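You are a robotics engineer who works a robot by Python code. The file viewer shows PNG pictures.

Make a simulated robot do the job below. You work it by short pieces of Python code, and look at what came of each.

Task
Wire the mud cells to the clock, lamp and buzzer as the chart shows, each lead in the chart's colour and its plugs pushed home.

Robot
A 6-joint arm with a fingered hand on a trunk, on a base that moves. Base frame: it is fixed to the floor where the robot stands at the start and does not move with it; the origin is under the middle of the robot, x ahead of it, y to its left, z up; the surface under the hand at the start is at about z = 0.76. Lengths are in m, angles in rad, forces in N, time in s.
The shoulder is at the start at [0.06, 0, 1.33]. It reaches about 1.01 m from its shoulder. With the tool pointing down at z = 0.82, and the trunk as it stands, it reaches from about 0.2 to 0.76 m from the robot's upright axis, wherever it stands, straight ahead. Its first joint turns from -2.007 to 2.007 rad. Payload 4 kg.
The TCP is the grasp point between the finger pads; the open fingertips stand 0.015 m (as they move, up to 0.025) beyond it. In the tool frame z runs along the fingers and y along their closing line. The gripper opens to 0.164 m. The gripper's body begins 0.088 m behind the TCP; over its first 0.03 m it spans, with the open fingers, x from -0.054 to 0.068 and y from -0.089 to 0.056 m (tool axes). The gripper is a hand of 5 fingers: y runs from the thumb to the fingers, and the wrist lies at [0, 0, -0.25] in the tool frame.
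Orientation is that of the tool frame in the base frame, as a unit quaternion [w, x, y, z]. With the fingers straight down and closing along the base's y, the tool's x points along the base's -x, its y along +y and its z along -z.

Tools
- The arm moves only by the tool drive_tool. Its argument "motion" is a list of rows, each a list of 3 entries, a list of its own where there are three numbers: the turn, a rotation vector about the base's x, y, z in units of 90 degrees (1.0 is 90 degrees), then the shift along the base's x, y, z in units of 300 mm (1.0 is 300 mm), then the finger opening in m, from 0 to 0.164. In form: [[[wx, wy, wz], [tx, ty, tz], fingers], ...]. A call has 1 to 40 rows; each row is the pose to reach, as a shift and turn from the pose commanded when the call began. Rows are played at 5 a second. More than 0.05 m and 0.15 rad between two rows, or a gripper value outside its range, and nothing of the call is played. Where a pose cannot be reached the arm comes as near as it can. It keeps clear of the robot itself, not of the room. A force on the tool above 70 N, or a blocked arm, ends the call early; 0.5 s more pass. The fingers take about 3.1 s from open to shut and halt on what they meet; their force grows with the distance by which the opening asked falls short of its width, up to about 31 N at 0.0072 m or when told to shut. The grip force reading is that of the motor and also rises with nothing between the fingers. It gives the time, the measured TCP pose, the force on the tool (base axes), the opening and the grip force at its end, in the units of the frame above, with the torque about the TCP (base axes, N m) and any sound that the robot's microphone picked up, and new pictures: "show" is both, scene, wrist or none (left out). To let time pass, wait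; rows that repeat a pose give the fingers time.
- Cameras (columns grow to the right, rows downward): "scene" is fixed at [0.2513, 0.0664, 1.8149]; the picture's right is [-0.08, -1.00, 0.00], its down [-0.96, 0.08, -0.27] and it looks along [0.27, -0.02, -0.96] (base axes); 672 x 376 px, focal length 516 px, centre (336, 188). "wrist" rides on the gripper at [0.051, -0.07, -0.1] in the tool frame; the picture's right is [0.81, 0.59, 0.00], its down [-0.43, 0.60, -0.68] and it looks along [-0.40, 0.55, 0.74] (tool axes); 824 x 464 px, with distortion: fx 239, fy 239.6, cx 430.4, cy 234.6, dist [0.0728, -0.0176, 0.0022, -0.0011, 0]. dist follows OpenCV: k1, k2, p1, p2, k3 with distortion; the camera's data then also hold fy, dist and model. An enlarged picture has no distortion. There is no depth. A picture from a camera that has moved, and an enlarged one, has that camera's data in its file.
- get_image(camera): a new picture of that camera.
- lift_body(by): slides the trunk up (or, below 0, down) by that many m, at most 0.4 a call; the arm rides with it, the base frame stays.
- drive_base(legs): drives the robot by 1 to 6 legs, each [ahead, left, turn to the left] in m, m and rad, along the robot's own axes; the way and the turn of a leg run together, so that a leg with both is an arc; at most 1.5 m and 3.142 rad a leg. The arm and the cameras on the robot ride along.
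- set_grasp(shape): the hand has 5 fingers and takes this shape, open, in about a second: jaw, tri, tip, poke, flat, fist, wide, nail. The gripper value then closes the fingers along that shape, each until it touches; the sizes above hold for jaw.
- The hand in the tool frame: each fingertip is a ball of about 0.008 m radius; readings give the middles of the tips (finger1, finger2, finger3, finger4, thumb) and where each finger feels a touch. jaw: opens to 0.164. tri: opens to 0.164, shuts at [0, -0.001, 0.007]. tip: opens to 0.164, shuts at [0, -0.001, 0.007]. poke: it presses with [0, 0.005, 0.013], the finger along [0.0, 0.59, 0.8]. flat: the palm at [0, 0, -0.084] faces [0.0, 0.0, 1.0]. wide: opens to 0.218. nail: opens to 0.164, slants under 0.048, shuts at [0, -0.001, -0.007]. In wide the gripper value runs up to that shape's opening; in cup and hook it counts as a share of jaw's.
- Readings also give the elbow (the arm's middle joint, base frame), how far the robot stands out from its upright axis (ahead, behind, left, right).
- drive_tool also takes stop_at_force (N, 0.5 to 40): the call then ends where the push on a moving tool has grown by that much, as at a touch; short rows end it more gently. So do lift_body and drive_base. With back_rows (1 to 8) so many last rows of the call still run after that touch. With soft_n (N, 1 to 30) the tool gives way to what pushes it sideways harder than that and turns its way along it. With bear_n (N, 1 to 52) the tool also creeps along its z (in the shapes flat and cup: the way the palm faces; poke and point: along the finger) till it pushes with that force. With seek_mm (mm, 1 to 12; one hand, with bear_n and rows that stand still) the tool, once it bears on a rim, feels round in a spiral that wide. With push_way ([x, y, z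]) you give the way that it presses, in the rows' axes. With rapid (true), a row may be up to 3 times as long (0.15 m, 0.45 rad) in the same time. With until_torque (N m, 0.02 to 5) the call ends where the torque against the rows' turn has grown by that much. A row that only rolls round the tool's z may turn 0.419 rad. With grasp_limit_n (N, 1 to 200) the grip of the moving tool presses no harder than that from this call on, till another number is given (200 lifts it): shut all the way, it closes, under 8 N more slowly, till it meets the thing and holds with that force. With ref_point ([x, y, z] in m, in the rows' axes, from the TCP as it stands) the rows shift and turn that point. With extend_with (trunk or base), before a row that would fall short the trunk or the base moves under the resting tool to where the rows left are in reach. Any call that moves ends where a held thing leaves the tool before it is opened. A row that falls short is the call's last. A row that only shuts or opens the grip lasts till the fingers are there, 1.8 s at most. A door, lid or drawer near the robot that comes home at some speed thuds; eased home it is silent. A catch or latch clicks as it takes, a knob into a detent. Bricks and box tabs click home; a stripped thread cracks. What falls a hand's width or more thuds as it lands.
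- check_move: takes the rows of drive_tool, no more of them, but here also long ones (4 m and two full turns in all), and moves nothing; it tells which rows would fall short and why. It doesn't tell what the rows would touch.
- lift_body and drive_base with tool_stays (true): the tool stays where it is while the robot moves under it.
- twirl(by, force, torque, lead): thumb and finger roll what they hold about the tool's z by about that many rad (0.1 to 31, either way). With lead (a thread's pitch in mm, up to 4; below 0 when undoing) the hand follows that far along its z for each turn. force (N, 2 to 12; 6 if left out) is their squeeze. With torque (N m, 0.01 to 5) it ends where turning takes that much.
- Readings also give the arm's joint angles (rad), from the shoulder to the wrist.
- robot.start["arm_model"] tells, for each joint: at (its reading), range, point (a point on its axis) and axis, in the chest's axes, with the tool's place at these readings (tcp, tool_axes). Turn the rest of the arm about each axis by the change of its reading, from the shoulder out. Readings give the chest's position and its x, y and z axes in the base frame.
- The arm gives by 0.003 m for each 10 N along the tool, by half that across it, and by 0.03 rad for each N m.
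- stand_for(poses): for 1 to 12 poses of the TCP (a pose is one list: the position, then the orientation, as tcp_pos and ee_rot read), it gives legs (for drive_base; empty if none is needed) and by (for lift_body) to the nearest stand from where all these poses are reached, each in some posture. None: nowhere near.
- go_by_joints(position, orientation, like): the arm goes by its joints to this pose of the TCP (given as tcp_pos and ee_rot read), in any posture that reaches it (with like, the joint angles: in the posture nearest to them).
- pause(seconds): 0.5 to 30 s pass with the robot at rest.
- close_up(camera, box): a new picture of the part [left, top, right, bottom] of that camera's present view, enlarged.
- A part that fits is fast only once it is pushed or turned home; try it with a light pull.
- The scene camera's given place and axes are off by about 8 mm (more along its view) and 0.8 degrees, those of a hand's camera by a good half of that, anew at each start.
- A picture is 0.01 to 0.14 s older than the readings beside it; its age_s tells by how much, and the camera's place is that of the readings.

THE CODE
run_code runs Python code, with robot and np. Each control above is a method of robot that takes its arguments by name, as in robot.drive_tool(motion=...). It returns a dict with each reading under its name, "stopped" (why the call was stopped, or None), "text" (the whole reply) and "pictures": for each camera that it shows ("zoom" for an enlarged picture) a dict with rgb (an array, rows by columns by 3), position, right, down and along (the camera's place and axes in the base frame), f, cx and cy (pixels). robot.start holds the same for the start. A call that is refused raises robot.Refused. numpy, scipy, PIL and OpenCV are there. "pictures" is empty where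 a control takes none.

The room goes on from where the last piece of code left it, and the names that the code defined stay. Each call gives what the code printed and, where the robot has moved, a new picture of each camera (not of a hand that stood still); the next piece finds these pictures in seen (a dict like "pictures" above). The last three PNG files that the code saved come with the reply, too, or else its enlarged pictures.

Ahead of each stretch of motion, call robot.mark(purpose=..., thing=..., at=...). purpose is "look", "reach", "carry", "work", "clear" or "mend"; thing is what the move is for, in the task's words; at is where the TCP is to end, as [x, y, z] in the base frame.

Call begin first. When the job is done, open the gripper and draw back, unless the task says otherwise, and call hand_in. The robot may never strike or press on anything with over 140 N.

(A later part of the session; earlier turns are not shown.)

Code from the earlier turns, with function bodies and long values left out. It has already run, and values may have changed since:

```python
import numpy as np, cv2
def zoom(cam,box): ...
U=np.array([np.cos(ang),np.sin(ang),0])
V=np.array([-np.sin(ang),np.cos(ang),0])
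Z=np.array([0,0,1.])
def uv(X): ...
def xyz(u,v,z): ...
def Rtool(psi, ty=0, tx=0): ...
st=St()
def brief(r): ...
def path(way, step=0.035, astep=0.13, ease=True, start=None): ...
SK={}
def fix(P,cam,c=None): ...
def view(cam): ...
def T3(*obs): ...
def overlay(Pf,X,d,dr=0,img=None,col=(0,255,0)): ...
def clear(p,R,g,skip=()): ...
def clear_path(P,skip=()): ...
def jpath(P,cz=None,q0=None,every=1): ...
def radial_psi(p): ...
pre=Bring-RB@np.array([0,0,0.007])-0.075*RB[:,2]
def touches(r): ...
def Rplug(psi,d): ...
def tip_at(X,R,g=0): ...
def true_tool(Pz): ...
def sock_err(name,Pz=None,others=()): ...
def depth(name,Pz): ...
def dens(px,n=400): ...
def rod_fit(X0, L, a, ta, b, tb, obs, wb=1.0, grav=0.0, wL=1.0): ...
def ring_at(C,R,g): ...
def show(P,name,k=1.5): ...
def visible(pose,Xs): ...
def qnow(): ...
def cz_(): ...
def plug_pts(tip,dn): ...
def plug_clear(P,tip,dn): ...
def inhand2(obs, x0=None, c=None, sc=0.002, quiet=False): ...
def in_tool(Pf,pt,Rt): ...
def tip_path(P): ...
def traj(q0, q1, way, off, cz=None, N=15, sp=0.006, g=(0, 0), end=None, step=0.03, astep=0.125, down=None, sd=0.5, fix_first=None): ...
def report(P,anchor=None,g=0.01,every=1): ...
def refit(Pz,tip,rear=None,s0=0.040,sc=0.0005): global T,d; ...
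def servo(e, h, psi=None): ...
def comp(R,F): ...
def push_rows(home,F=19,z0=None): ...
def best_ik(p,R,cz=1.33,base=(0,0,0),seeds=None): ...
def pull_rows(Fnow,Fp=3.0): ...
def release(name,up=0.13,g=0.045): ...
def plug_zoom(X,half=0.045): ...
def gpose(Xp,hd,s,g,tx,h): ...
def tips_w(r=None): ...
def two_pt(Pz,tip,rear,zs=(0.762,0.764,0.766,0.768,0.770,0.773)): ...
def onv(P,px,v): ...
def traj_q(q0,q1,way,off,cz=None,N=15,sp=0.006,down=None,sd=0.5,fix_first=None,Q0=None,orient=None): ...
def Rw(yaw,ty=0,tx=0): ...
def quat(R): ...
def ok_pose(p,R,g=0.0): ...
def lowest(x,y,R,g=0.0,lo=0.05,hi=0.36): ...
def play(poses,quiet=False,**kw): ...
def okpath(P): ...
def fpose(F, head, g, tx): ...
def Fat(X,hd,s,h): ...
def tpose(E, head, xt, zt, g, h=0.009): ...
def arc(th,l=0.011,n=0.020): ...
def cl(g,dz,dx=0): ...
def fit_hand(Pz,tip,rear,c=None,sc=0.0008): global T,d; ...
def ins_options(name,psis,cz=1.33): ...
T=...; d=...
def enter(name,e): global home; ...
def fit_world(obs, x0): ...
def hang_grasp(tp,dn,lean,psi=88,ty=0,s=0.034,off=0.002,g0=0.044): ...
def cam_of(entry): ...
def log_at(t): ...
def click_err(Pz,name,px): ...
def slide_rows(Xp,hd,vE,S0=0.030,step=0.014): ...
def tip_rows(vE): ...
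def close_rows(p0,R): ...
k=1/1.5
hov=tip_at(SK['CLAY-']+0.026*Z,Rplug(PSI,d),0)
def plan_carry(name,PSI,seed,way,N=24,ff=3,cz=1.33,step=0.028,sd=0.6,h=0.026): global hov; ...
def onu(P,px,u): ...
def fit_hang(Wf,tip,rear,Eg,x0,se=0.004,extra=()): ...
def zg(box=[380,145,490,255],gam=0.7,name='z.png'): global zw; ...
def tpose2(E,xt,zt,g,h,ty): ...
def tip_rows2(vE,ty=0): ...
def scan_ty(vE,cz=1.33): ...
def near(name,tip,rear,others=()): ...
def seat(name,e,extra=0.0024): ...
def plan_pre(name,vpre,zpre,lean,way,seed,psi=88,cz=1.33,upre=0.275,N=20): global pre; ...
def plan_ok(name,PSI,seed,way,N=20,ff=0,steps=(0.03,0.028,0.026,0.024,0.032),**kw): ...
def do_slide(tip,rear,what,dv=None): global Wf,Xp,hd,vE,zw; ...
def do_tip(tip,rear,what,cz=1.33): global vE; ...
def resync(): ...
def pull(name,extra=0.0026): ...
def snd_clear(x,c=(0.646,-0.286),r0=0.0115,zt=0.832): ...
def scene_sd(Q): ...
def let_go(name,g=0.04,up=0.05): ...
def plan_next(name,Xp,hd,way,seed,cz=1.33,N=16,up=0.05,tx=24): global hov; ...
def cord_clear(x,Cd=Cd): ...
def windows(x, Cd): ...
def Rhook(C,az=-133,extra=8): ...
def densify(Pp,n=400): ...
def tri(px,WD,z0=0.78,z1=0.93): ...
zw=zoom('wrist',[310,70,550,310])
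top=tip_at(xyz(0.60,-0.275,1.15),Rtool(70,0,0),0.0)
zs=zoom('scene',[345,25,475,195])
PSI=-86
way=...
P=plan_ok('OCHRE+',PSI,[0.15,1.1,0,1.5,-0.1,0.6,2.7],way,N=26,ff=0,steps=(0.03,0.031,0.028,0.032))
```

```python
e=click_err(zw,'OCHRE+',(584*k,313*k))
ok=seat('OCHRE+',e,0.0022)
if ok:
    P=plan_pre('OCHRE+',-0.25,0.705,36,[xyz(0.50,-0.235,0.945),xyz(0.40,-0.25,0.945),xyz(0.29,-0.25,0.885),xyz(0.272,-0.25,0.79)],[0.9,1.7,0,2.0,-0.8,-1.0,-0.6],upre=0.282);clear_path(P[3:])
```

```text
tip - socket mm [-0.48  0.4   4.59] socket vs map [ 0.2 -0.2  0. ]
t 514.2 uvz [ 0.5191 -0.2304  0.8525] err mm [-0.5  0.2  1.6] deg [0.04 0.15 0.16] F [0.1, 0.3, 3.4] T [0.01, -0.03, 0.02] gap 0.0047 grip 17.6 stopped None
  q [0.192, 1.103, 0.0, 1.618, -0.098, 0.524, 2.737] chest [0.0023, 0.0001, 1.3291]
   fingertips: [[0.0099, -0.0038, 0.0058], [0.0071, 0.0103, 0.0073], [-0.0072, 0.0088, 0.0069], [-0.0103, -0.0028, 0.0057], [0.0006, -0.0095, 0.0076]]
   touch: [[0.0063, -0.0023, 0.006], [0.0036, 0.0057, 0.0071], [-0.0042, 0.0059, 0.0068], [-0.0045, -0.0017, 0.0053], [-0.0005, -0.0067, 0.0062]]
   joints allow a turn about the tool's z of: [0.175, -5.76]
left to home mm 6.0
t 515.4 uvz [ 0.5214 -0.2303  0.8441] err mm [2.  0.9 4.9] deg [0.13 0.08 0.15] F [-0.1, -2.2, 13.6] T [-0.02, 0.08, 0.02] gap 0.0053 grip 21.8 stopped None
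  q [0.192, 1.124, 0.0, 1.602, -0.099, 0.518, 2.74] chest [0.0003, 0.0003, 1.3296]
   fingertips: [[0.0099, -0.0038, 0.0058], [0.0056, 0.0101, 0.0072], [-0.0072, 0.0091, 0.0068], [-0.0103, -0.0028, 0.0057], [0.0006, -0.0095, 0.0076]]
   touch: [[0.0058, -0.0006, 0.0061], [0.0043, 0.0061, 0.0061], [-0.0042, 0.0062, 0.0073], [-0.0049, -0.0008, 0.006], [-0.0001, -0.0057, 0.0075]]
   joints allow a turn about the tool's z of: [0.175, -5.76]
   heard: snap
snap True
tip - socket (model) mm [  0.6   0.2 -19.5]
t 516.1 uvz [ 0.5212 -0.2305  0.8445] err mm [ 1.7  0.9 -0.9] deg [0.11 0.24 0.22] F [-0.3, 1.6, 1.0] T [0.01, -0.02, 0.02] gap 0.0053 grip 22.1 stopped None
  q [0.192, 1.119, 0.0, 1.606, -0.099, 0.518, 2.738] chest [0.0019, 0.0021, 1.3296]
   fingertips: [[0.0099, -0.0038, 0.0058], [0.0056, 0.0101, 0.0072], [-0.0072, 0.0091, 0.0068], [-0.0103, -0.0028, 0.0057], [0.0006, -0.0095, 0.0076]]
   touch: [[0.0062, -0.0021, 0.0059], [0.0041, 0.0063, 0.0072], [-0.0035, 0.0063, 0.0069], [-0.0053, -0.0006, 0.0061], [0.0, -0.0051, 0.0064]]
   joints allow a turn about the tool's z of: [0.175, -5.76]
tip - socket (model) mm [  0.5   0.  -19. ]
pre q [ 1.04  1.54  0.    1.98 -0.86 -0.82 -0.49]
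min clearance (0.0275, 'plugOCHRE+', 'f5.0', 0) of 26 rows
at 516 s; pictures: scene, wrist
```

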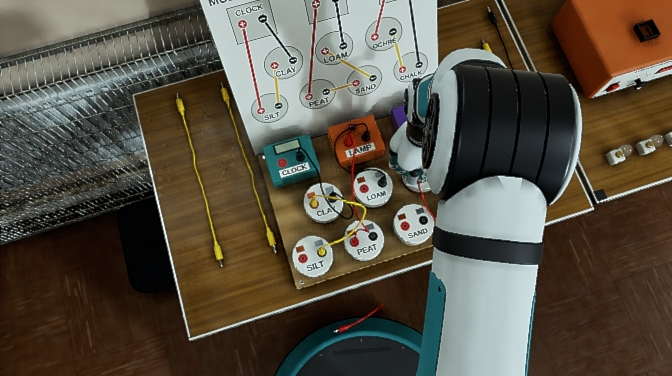

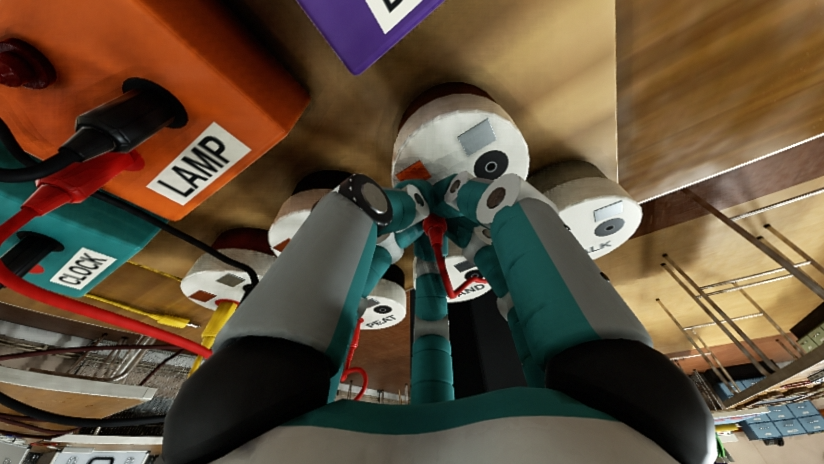

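```python
_play2=play
def play(poses,quiet=False,**kw):
    r=_play2(poses,quiet=quiet,**kw)
    if quiet and 'heard' in r['text']: print('   !!',[x for x in r['text'].split('\n') if 'heard' in x])
    return r
def pull(name,extra=0.0026):
    F=np.array(st.last['force']);pt,Rt=true_tool(view('wrist'));p=st.p-comp(st.R,-F);p[2]=(pt[2]+st.mp[2])/2+extra
    robot.mark(purpose='work',thing='plug in '+name+', light pull test',at=[float(a) for a in p])
    r=play([((st.p+p)/2,st.R,0.0),(p,st.R,0.0),(p,st.R,0.0)],quiet=True)
    if r['force'][2]>-1.5: x=(st.p+0.0012*Z,st.R,0.0);r=play([x,x],quiet=True)
    print('pull force',r['force']);depth(name,view('wrist'));return r
x=(st.p+0.0013*Z,st.R,0.0);r=play([x,x],quiet=True);print(r['force'])
P=plan_pre('OCHRE+',-0.25,0.705,36,[xyz(0.50,-0.235,0.945),xyz(0.40,-0.25,0.945),xyz(0.29,-0.25,0.885),xyz(0.272,-0.25,0.79)],[0.9,1.7,0,2.0,-0.8,-1.0,-0.6],upre=0.282)
robot.mark(purpose='clear',thing='plug in OCHRE+',at=[float(a) for a in P[3][0]])
r=play(P[:4],quiet=True);show(view('wrist'),'w.png',1.0)
robot.mark(purpose='reach',thing='red lead, hanging second plug',at=[float(a) for a in pre[0]])
assert okpath(P[4:]);r=play(P[4:])
zg([370,120,500,250],gam=0.7)
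zs=plug_zoom(xyz(0.33,-0.25,0.68),0.06);show(zs,'zs.png',1.5)
```

```text
[1.2, 1.2, -5.8]
pre q [ 1.04  1.54  0.    1.98 -0.86 -0.82 -0.49]
t 525.3 uvz [ 0.2777 -0.2505  0.7081] err mm [-0.6 -0.8 -1.8] deg [ 0.05  0.09 -0.09] F [0.1, -0.5, 1.1] T [0.01, 0.0, -0.01] gap 0.0539 grip 0.1 stopped None
  q [1.042, 1.536, 0.0, 1.981, -0.857, -0.822, -0.492] chest [0.0012, -0.0009, 1.3299]
   fingertips: [[0.0329, -0.0106, 0.0066], [0.0212, 0.0293, 0.007], [-0.0202, 0.028, 0.0068], [-0.0328, -0.0108, 0.007], [0.0005, -0.0345, 0.0069]]
   joints allow a turn about the tool's z of: [3.491, -2.443]
at 525 s; pictures: scene, wrist, w.png, z.png, zs.png
```

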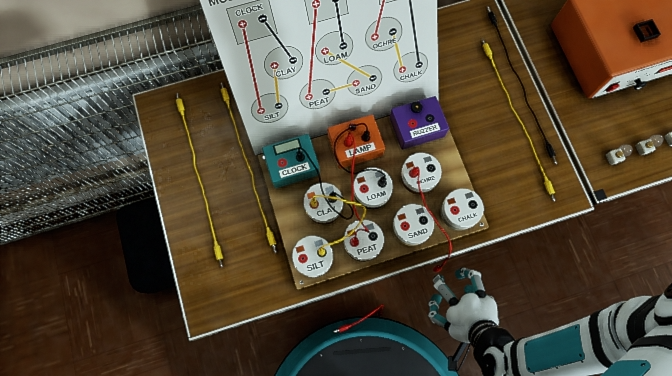

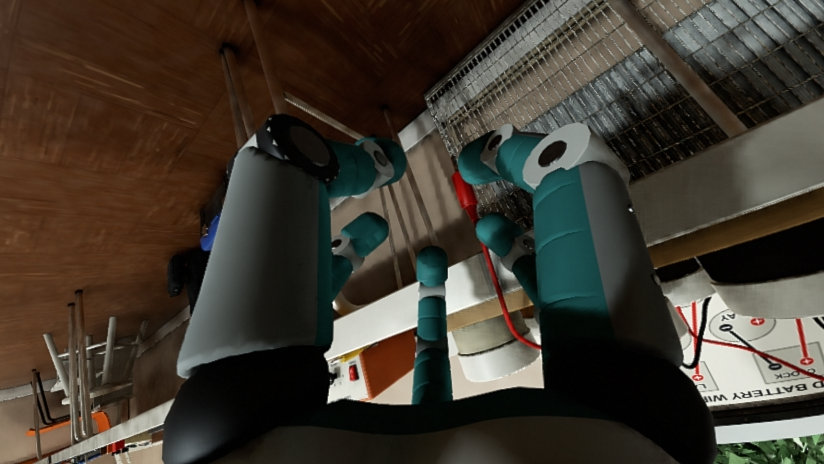

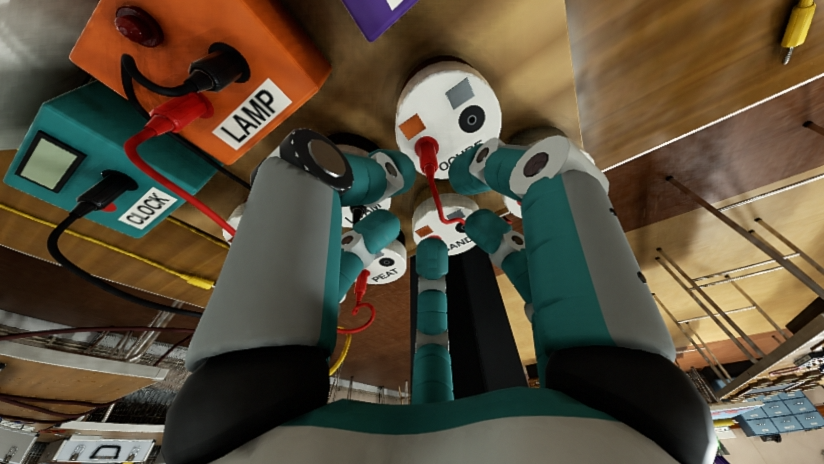

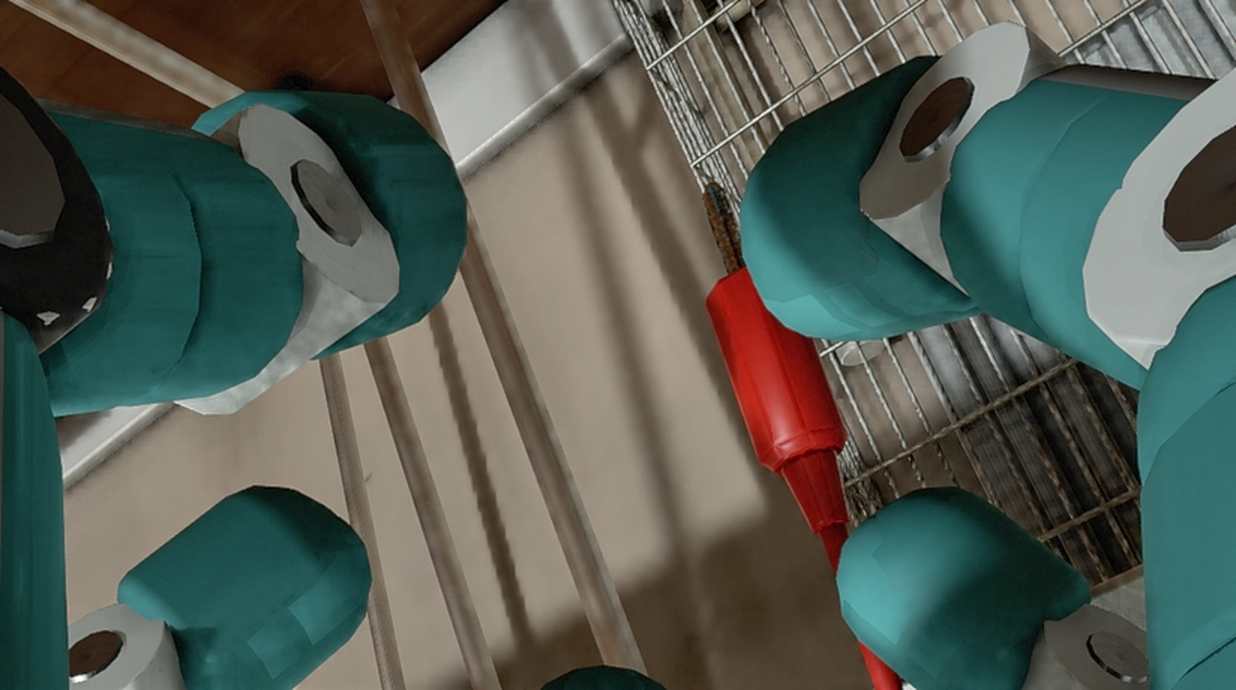

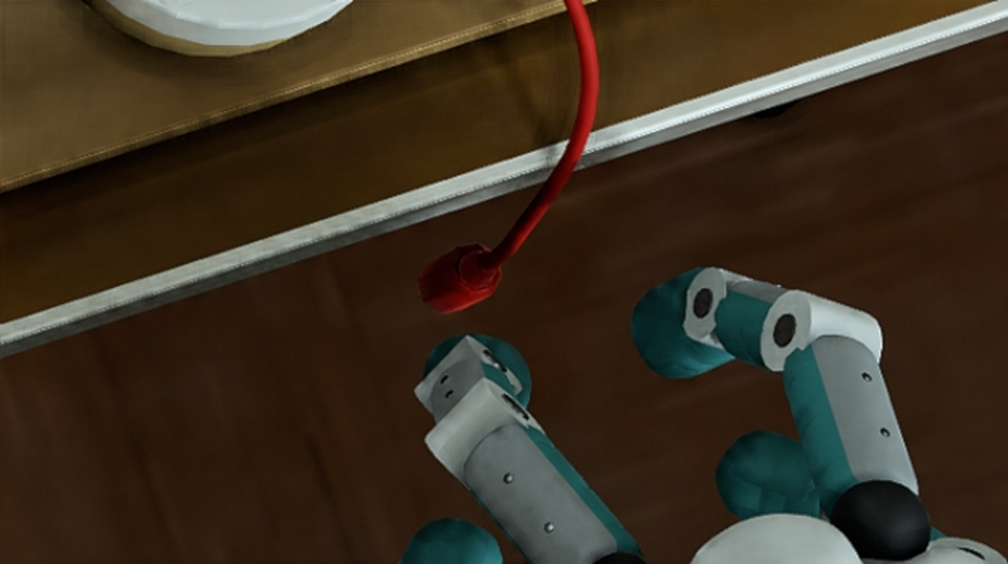

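```python
Wf=fix(zw,'wrist');Sf=fix(zs,'scene')
tp,dn=fit_world([(Wf,0,(712*k,186*k),0.3),(Wf,0.055,(834*k,525*k),0.3),(Sf,0.045,(477*k,267*k),1.0),(Sf,0.055,(489*k,260*k),1.0),(Sf,0.018,(445*k,289*k),1.5)],xyz(0.327,-0.24,0.64))
for ln in (38,42,46,50):
  for off,g0 in ((0.001,0.040),(0.004,0.038),(0.006,0.036)):
    P=hang_grasp(tp,dn,ln,psi=90,s=0.034,off=off,g0=g0)
    print(ln,off,g0,min(clear(*x) for x in P[:-1]),'plug',min(plug_clear(P[:-1],tp,dn)))
```

```text
tip [ 0.3339 -0.2389  0.6477] dir [-0.005  0.08  -0.997] sd [0.0007 0.0003 0.0003 0.0162 0.0072] cost 0.2
38 0.001 0.04 (-0.0088, 'table', 'f3.1') plug 0.0041
38 0.004 0.038 (-0.0054, 'table', 'f2.1') plug 0.0044
38 0.006 0.036 (-0.0029, 'table', 'f2.1') plug 0.0033
42 0.001 0.04 (-0.0064, 'table', 'f2.1') plug 0.0039
42 0.004 0.038 (-0.0031, 'table', 'f2.1') plug 0.0043
42 0.006 0.036 (-0.0007, 'table', 'f3.1') plug 0.0029
46 0.001 0.04 (-0.004, 'table', 'f2.1') plug 0.0042
46 0.004 0.038 (-0.0006, 'table', 'f2.1') plug 0.0041
46 0.006 0.036 (0.0019, 'table', 'f2.1') plug 0.0028
50 0.001 0.04 (-0.0013, 'table', 'f2.1') plug 0.0045
50 0.004 0.038 (0.0019, 'table', 'f2.1') plug 0.004
50 0.006 0.036 (0.0043, 'table', 'f3.1') plug 0.0028
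at 525 s; pictures: none, as the robot has not moved
```

```python
P=hang_grasp(tp,dn,50,psi=90,s=0.033,off=0.006,g0=0.036);print(min(clear(*x) for x in P[:-1]),plug_clear(P[:-1],tp,dn));jpath(P,every=0);assert okpath(P)
robot.mark(purpose='reach',thing='red lead, hanging second plug',at=[float(a) for a in P[-1][0]])
r=play(P[:-1])
zw=zoom('wrist',[380,145,490,255]);show(overlay(fix(zw,'wrist'),tp,dn),'z.png',1.2)
```

```text
(0.0047, 'table', 'f2.1') [0.0212, 0.0206, 0.0189, 0.013, 0.005, 0.0026, 0.0038]
max dq 0.07 max e 0.0001 min margin 0.39
t 527.3 uvz [ 0.3229 -0.2421  0.6844] err mm [-0.4 -0.6 -0.1] deg [ 0.17 -0.27  0.02] F [0.2, 0.5, 0.6] T [-0.01, -0.01, -0.04] gap 0.0353 grip 0.0 stopped None
  q [1.037, 1.723, 0.0, 1.773, -1.03, -1.025, -0.398] chest [0.0012, -0.0008, 1.3299]
   fingertips: [[0.017, -0.0048, 0.0024], [0.0109, 0.0147, 0.0027], [-0.0107, 0.0137, 0.0036], [-0.0162, -0.0056, 0.0025], [0.0, -0.0208, 0.0041]]
   joints allow a turn about the tool's z of: [3.316, -2.618]
at 527 s; pictures: scene, wrist, z.png
```

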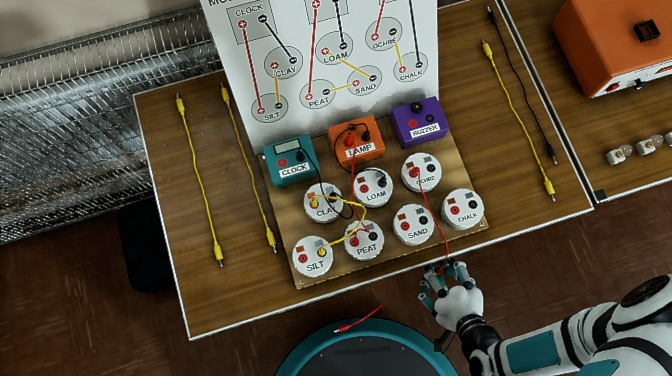

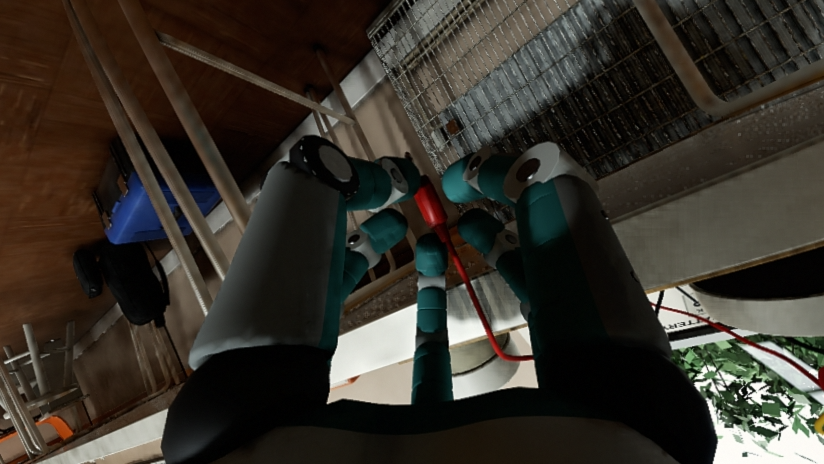

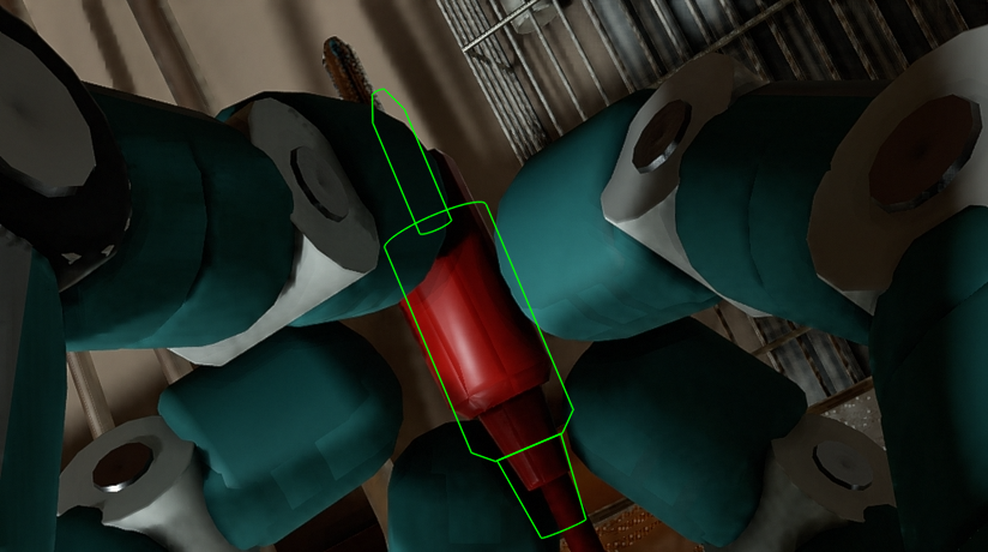

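```python
Wf=fix(zw,'wrist');zs=plug_zoom(xyz(0.33,-0.24,0.68),0.04);show(zs,'zs.png',1.5)
for u_ in (0.329,0.334,0.339):
    a=onu(Wf,(331/1.2,40/1.2),u_);b_=onu(Wf,(548/1.2,478/1.2),u_);print(uv(a),uv(b_),np.linalg.norm(a-b_).round(4))
print(tips_w(),st.last['touch'])
```

```text
[ 0.329  -0.2395  0.6414] [ 0.329  -0.2403  0.6966] 0.0552
[ 0.334  -0.2413  0.6391] [ 0.334  -0.2422  0.6965] 0.0574
[ 0.339  -0.2432  0.6369] [ 0.339  -0.2441  0.6965] 0.0596
Traceback (most recent call last):
  File "code275", line 4, in <module>
    print(tips_w(),st.last['touch'])
                   ~~~~~~~^^^^^^^^^
KeyError: 'touch'
at 528 s; pictures: zs.png
```

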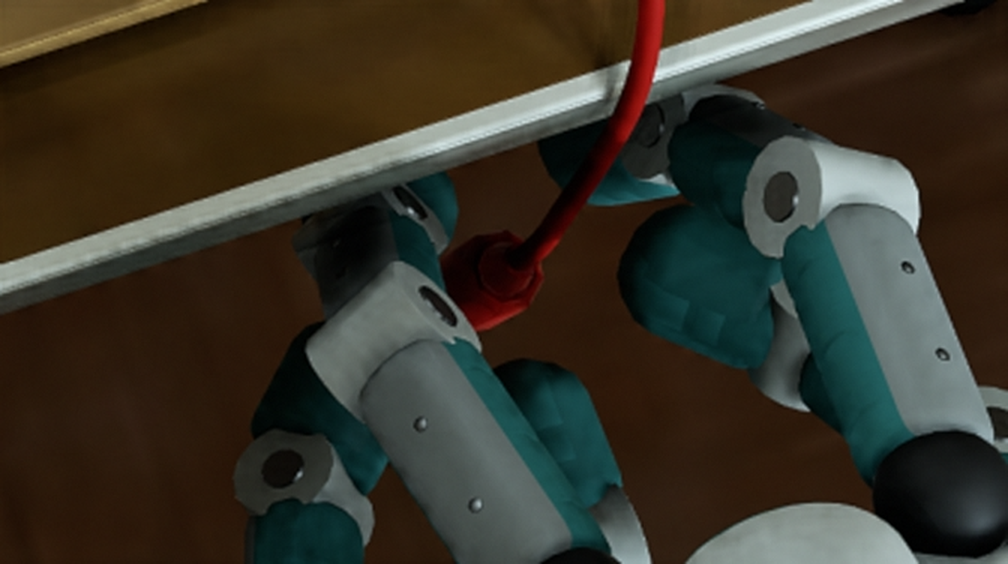

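```python
p0,R0=st.p-0.006*Z+0.0025*U+0.0015*V,st.R.copy();print(clear(p0,R0,0.03))
r=play([(p0,R0,0.032),(p0,R0,0.0)],grasp_limit_n=15,quiet=True);view('wrist');brief(r);zg(gam=0.7)
```

```text
(0.006, 'table', 'f2.1')
t 529.1 uvz [ 0.3255 -0.2407  0.6789] err mm [-0.2 -0.7  0.4] deg [ 0.17 -0.27  0.02] F [0.0, 0.4, 0.9] T [-0.04, 0.01, 0.01] gap 0.0085 grip 0.0 stopped None
  q [1.028, 1.74, 0.0, 1.752, -1.025, -1.026, -0.391] chest [0.0013, -0.0008, 1.3299]
   fingertips: [[0.0133, -0.0042, 0.0077], [0.0076, 0.0114, 0.0077], [-0.0079, 0.0108, 0.008], [-0.0133, -0.0033, 0.0063], [-0.0001, -0.0128, 0.0066]]
   touch: [[0.0073, -0.0019, 0.0081], [0.0046, 0.0068, 0.0059], [-0.0044, 0.0074, 0.0052], [-0.0073, -0.0028, 0.0073], [-0.0014, -0.0077, 0.0104]]
   joints allow a turn about the tool's z of: [3.316, -2.618]
at 529 s; pictures: scene, wrist, z.png
```

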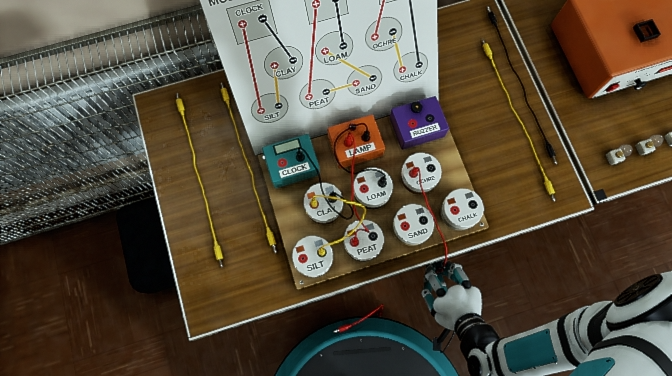

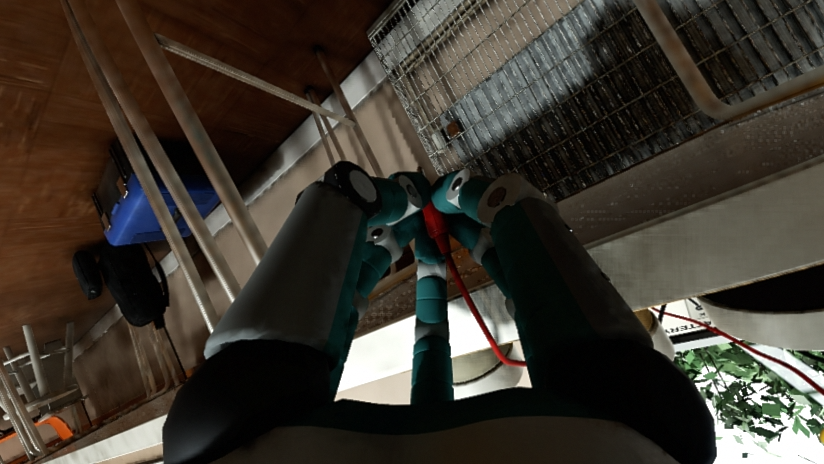

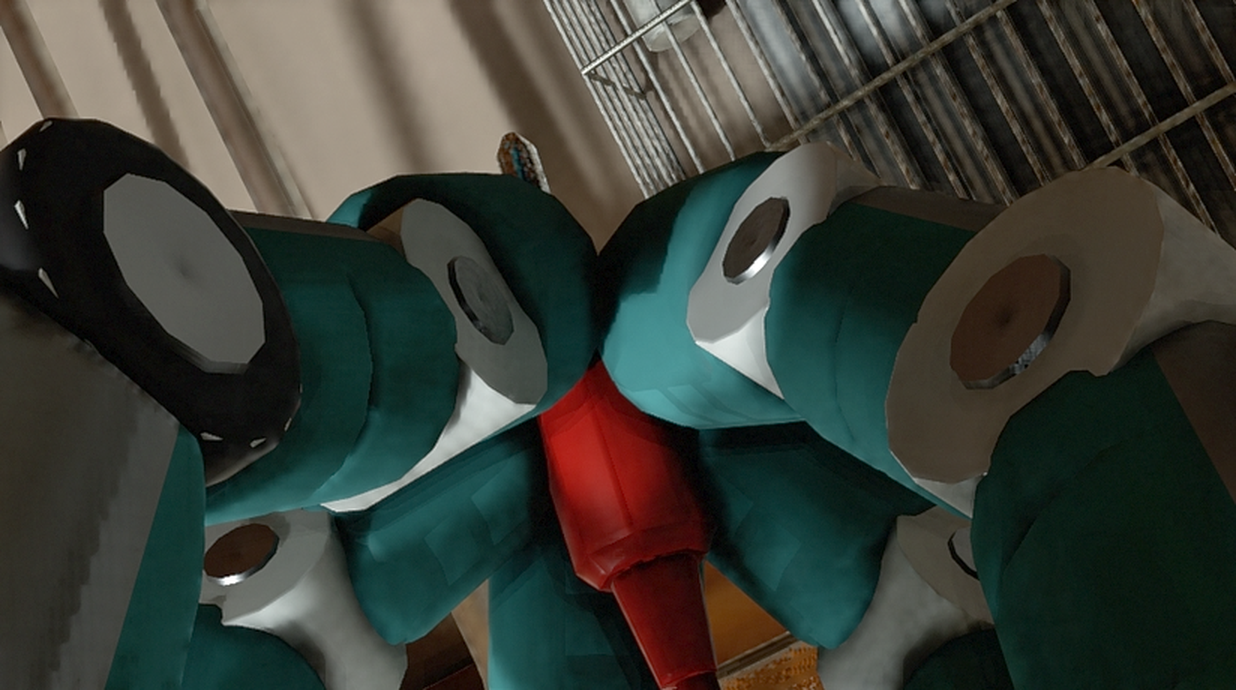

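```python
vh=uv(st.p)[1]
P=path([(xyz(0.303,vh,0.685),Rtool(90,0,-44),0.0),(xyz(0.29,vh,0.72),Rtool(92,0,-33),0.0)],step=0.018,astep=0.09);clear_path([(p,R,0.02) for p,R,g in P]);jpath(P,every=0);assert okpath(P)
robot.mark(purpose='carry',thing='red lead, second plug to BUZZER+',at=[float(a) for a in SK['BUZZER+']+0.05*Z])
r=play(P);zg([380,150,490,265],gam=0.7)
```

```text
min clearance (0.015, 'table', 'f2.1', 0) of 5 rows
max dq 0.08 max e 0.0000 min margin 0.42
t 531.2 uvz [ 0.2887 -0.2405  0.7204] err mm [-1.1 -0.7  0.4] deg [ 0.01 -0.15 -0.04] F [0.9, -0.2, 0.5] T [-0.01, 0.01, 0.02] gap 0.0085 grip 14.7 stopped None
  q [0.958, 1.482, 0.0, 2.018, -0.827, -0.77, -0.492] chest [0.0015, -0.0007, 1.3299]
   fingertips: [[0.0122, -0.0036, 0.0057], [0.0071, 0.0084, 0.006], [-0.0073, 0.0091, 0.006], [-0.0095, -0.0038, 0.0064], [0.0, -0.0104, 0.0069]]
   touch: [[0.0079, -0.0026, 0.0074], [0.0053, 0.0057, 0.005], [-0.005, 0.0058, 0.0045], [-0.0059, -0.0019, 0.0069], [-0.0003, -0.008, 0.0076]]
   joints allow a turn about the tool's z of: [3.491, -2.443]
at 531 s; pictures: scene, wrist, z.png
```

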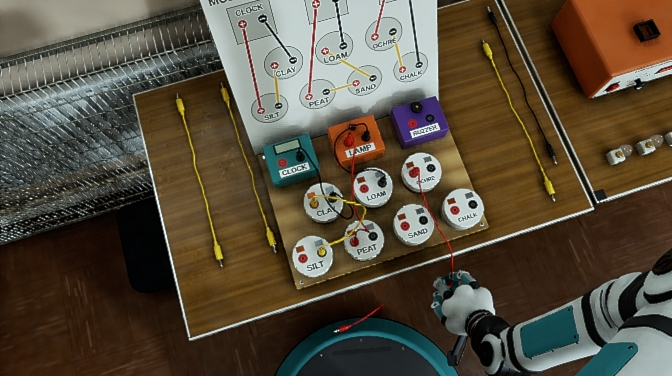

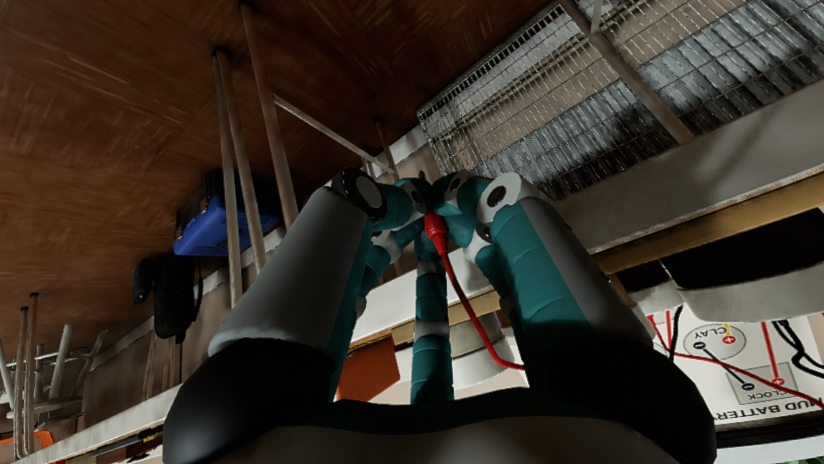

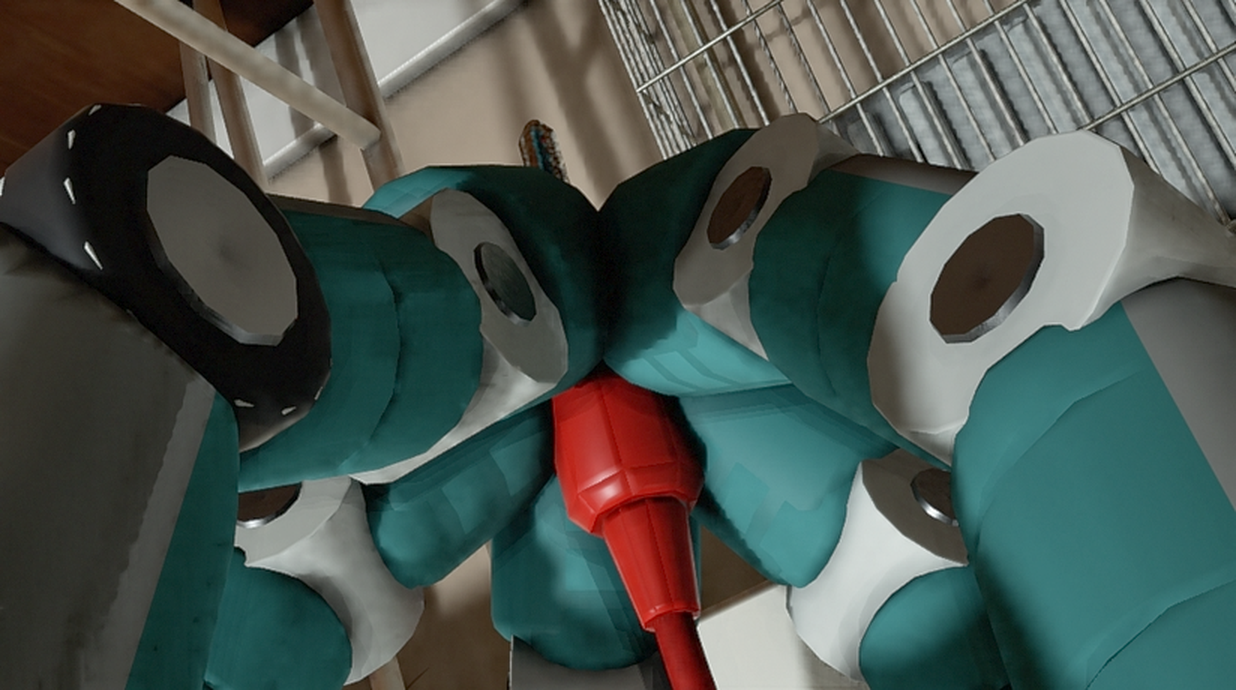

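```python
fit_hand(zw,(534*k,123*k),(672*k,616*k))
for ps in (190,205,220,235,252,270,290,310):
    x=tip_at(SK['BUZZER+']-0.018*Z,Rplug(ps,d),0.006);o=[]
    for sd_ in ([0.3,1.4,0,0.9,0.3,1.1,-2.6],[0.1,1.4,0,0.9,-0.2,1.1,2.8]):
        b=best_ik(x[0],x[1],seeds=[sd_]);o.append(b)
    print(ps,clear(*x,skip=('BUZZER',)),clear(x[0]+0.002*Z,x[1],0.022,skip=('BUZZER',)),clear(*x)[0],o)
```

```text
T [ 0.0021 -0.0134  0.0347] d [ 0.031 -0.431  0.902] tilt 25.6 sd [0.0003 0.0003 0.0006 0.0099 0.018 ] cost 0.6
 s of fingers [0.0301, 0.0352, 0.0359, 0.0301, 0.0265] world dir [ 0.13  0.04 -0.99]
190 (0.0032, 'BUZZERtop', 'f4.0') (0.0007, 'BUZZERtop', 'f4.0') -0.0007 [(np.float64(0.0), np.float64(-0.27), [0.34, 1.52, 0.0, 0.8, 0.38, 1.15, -2.52]), (np.float64(0.0), np.float64(0.76), [0.34, 1.52, 0.0, 0.8, 0.38, 1.15, 3.76])]
205 (0.0015, 'BUZZERtop', 'f5.0') (-0.001, 'BUZZERtop', 'f5.0') -0.0007 [(np.float64(0.0), np.float64(-0.11), [0.31, 1.62, 0.0, 0.59, 0.28, 1.31, -2.67]), (np.float64(0.0), np.float64(0.61), [0.31, 1.62, 0.0, 0.59, 0.28, 1.31, 3.62])]
220 (-0.0015, 'BUZZERtop', 'f5.0') (-0.0054, 'BUZZERtop', 'f5.0') -0.0015 [(np.float64(0.001), np.float64(0.1), [0.27, 1.8, 0.0, 0.24, 0.19, 1.51, -2.82]), (np.float64(0.001), np.float64(0.46), [0.27, 1.8, 0.0, 0.24, 0.19, 1.51, 3.47])]
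235 (-0.0024, 'BUZZERtop', 'f5.0') (-0.0066, 'BUZZERtop', 'f5.0') -0.0024 [(np.float64(0.013), np.float64(0.1), [0.23, 1.76, 0.0, 0.3, 0.09, 1.52, -3.02]), (np.float64(0.013), np.float64(0.26), [0.23, 1.76, 0.0, 0.3, 0.09, 1.52, 3.27])]
252 (-0.0013, 'BUZZERtop', 'f5.0') (-0.0049, 'BUZZERtop', 'f5.0') -0.0013 [(np.float64(0.016), np.float64(0.24), [0.19, 1.76, 0.0, 0.3, -0.01, 1.53, -3.24]), (np.float64(0.016), np.float64(0.12), [0.19, 1.76, 0.0, 0.3, -0.01, 1.53, 3.04])]
270 (-0.0023, 'chart', 'cam') (-0.0012, 'chart', 'cam') -0.0023 [(np.float64(0.013), np.float64(0.48), [0.14, 1.8, 0.0, 0.23, -0.13, 1.54, -3.48]), (np.float64(0.006), np.float64(0.27), [0.14, 1.96, 0.0, -0.07, -0.13, 1.68, 2.79])]
290 (-0.0121, 'chart', 'cam') (-0.0111, 'chart', 'cam') -0.0121 [(np.float64(0.0), np.float64(0.78), [0.09, 1.99, 0.0, -0.11, -0.25, 1.64, -3.78]), (np.float64(0.0), np.float64(-0.06), [0.09, 1.65, 0.0, 0.52, -0.25, 1.35, 2.58])]
310 (-0.0093, 'chart', 'cam') (-0.0083, 'chart', 'cam') -0.0093 [(np.float64(0.0), np.float64(0.9), [0.05, 1.51, 0.0, 0.81, -0.38, 1.14, -3.9]), (np.float64(0.0), np.float64(-0.27), [0.05, 1.51, 0.0, 0.81, -0.38, 1.14, 2.38])]
at 531 s; pictures: none, as the robot has not moved
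```

```python
PSI=192
way=[xyz(0.292,-0.245,0.76),xyz(0.297,-0.26,0.84),xyz(0.335,-0.285,0.895),xyz(0.42,-0.315,0.915),xyz(0.52,-0.325,0.905),xyz(0.595,-0.295,0.875)]
d_=d.copy();T_=T.copy()
d=np.array([0.03,-0.34,0.94]);d/=np.linalg.norm(d);T=T_-0.032*d_+0.032*d   # expected after settling
P=plan_ok('BUZZER+',PSI,[0.33,1.3,0,1.1,0.35,1.0,-2.5],way,N=22);report(P,'OCHRE+',every=4);jpath(P,every=4)
robot.mark(purpose='carry',thing='red lead, second plug to BUZZER+',at=[float(a) for a in hov[0]])
r=play(P);zg([380,150,490,265],gam=0.8)
zs=zoom('scene',[365,65,485,195]);show(zs,'zs.png',1.5)
```

```text
end q [ 0.31  1.33  0.    1.02  0.32  1.03 -2.51]
min clear (0.0323, 'table', 'f3.1') 22 rows
max dq 0.12 max e 0.0002 min margin 0.22
0 [ 0.299 -0.238  0.696] (0.0323, 'table', 'f3.1') D 0.254 dir [ 0.18  0.03 -0.98] win [0.9 0.1 0.5]
4 [ 0.294 -0.252  0.81 ] (0.0708, 'CHALK', 'f3.0') D 0.217 dir [-0.13 -0.13 -0.98] win [0.9 0.3 0.2]
8 [ 0.35 -0.29  0.9 ] (0.1002, 'CHALK', 'f3.0') D 0.187 dir [-0.23 -0.22 -0.95] win [0.9 0.5 0. ]
12 [ 0.464 -0.322  0.912] (0.1033, 'plugOCHRE+', 'f2.0') D 0.141 dir [-0.18 -0.18 -0.97] win [0.7 0.7 0.1]
16 [ 0.56  -0.315  0.893] (0.0879, 'plugOCHRE+', 'f2.0') D 0.127 dir [-0.08 -0.11 -0.99] win [0.3 0.9 0.2]
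20 [ 0.616 -0.273  0.854] (0.0455, 'BUZZERtop', 'f5.0') D 0.118 dir [-0.01 -0.01 -1.  ] win [-0.1  0.9  0.3]
21 [ 0.62  -0.267  0.848] (0.0382, 'BUZZERtop', 'f5.0') D 0.117 dir [ 0. -0. -1.] win [-0.2  0.9  0.3]
0 [ 0.92  1.43  2.06 -0.78 -0.73 -0.52] dq 0.05 e 0.0000 margin 0.51 elbow [ 0.2  -0.34  1.34] wrist [ 0.16 -0.25  0.95]
4 [ 0.65  0.97  2.32 -0.41 -0.34 -0.83] dq 0.11 e 0.0000 margin 0.25 elbow [ 0.26 -0.25  1.5 ] wrist [ 0.25 -0.24  1.09]
8 [ 0.51  0.7   2.24 -0.03  0.08 -1.22] dq 0.11 e 0.0000 margin 0.32 elbow [ 0.25 -0.19  1.57] wrist [ 0.34 -0.26  1.18]
12 [ 0.45  0.82  1.85  0.22  0.44 -1.68] dq 0.12 e 0.0000 margin 0.71 elbow [ 0.28 -0.19  1.54] wrist [ 0.45 -0.33  1.2 ]
16 [ 0.4   1.06  1.43  0.31  0.76 -2.11] dq 0.10 e 0.0000 margin 0.66 elbow [ 0.32 -0.2   1.47] wrist [ 0.55 -0.37  1.17]
20 [ 0.32  1.3   1.07  0.32  1.   -2.47] dq 0.09 e 0.0000 margin 0.41 elbow [ 0.36 -0.2   1.39] wrist [ 0.62 -0.36  1.13]
21 [ 0.31  1.33  1.02  0.32  1.03 -2.51] dq 0.04 e 0.0000 margin 0.38 elbow [ 0.36 -0.19  1.38] wrist [ 0.63 -0.35  1.12]
max dq 0.12 max e 0.0002 min margin 0.22
t 536.1 uvz [ 0.6214 -0.2683  0.8843] err mm [ 0.1  0.4 -1.3] deg [0.13 0.05 0.27] F [-0.1, 0.3, 0.3] T [0.06, -0.04, -0.02] gap 0.0084 grip 14.6 stopped None
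  q [0.311, 1.321, 0.0, 1.035, 0.325, 1.03, -2.524] chest [0.0031, -0.0001, 1.3292]
   fingertips: [[0.0101, -0.0041, 0.0053], [0.0071, 0.0084, 0.006], [-0.0071, 0.0078, 0.0056], [-0.01, -0.0026, 0.0054], [0.0, -0.0104, 0.0069]]
   touch: [[0.0055, -0.002, 0.0068], [0.0055, 0.006, 0.0051], [-0.0037, 0.0066, 0.0047], [-0.0052, -0.0021, 0.006], [-0.001, -0.0067, 0.0068]]
   joints allow a turn about the tool's z of: [5.411, -0.349]
at 536 s; pictures: scene, wrist, z.png, zs.png
```

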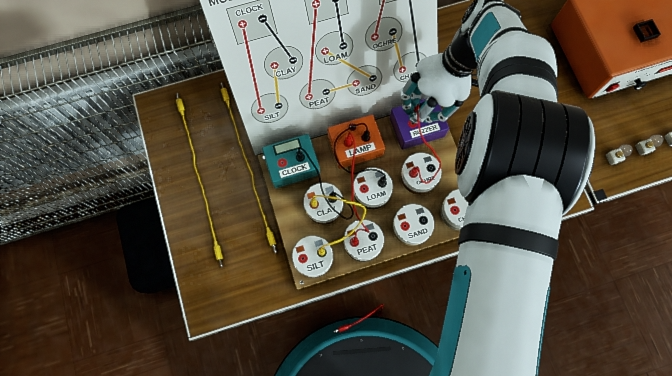

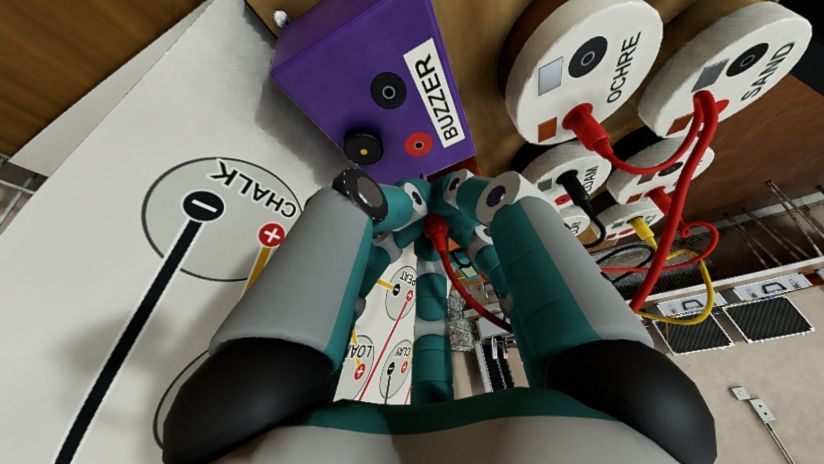

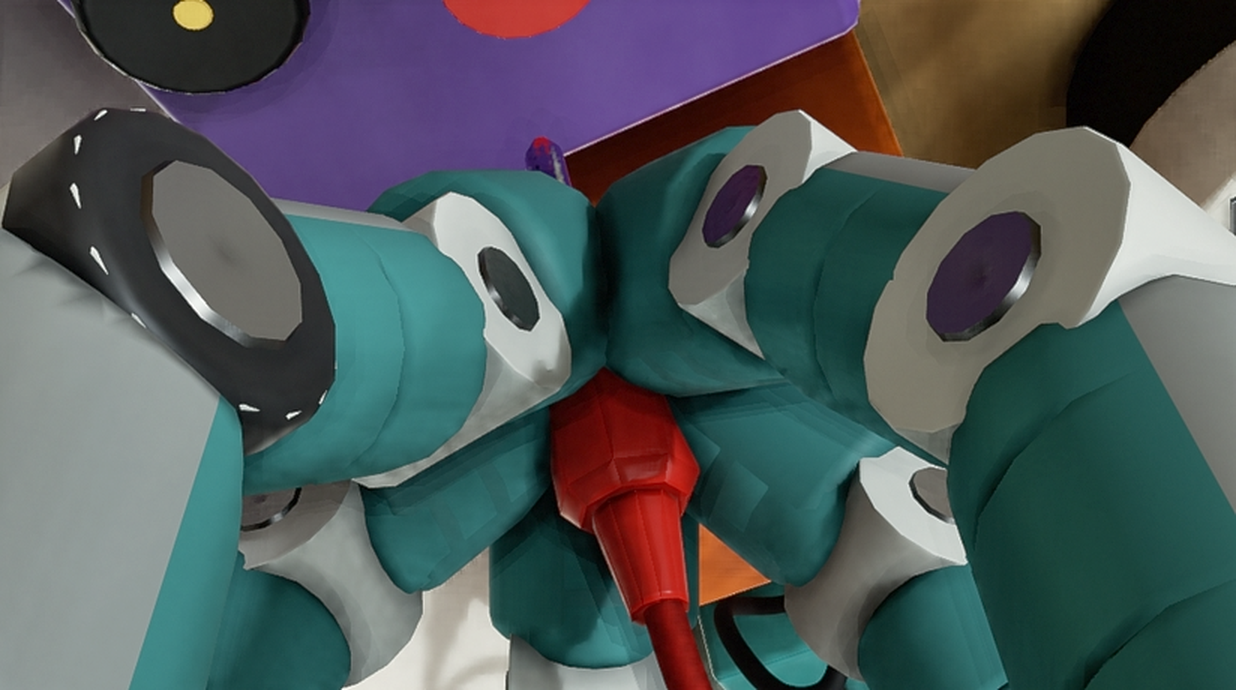

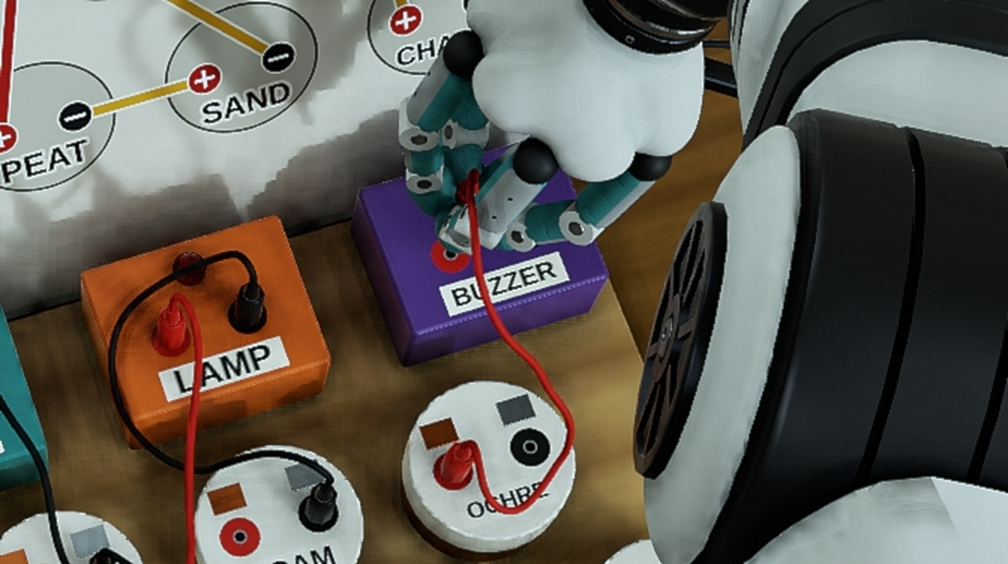

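```python
import inspect
print(PSI, uv(st.p), st.p[2])
r1=robot.get_image(camera='scene'); r2=robot.get_image(camera='wrist')
from PIL import Image
Image.fromarray(r1['pictures']['scene']['rgb']).resize((1344,752)).save('a.png')
Image.fromarray(r2['pictures']['wrist']['rgb']).resize((1236,696)).save('b.png')
```

```text
192 [ 0.6212 -0.2686  0.8856] 0.8855730427166671
at 536 s; pictures: a.png, b.png
```

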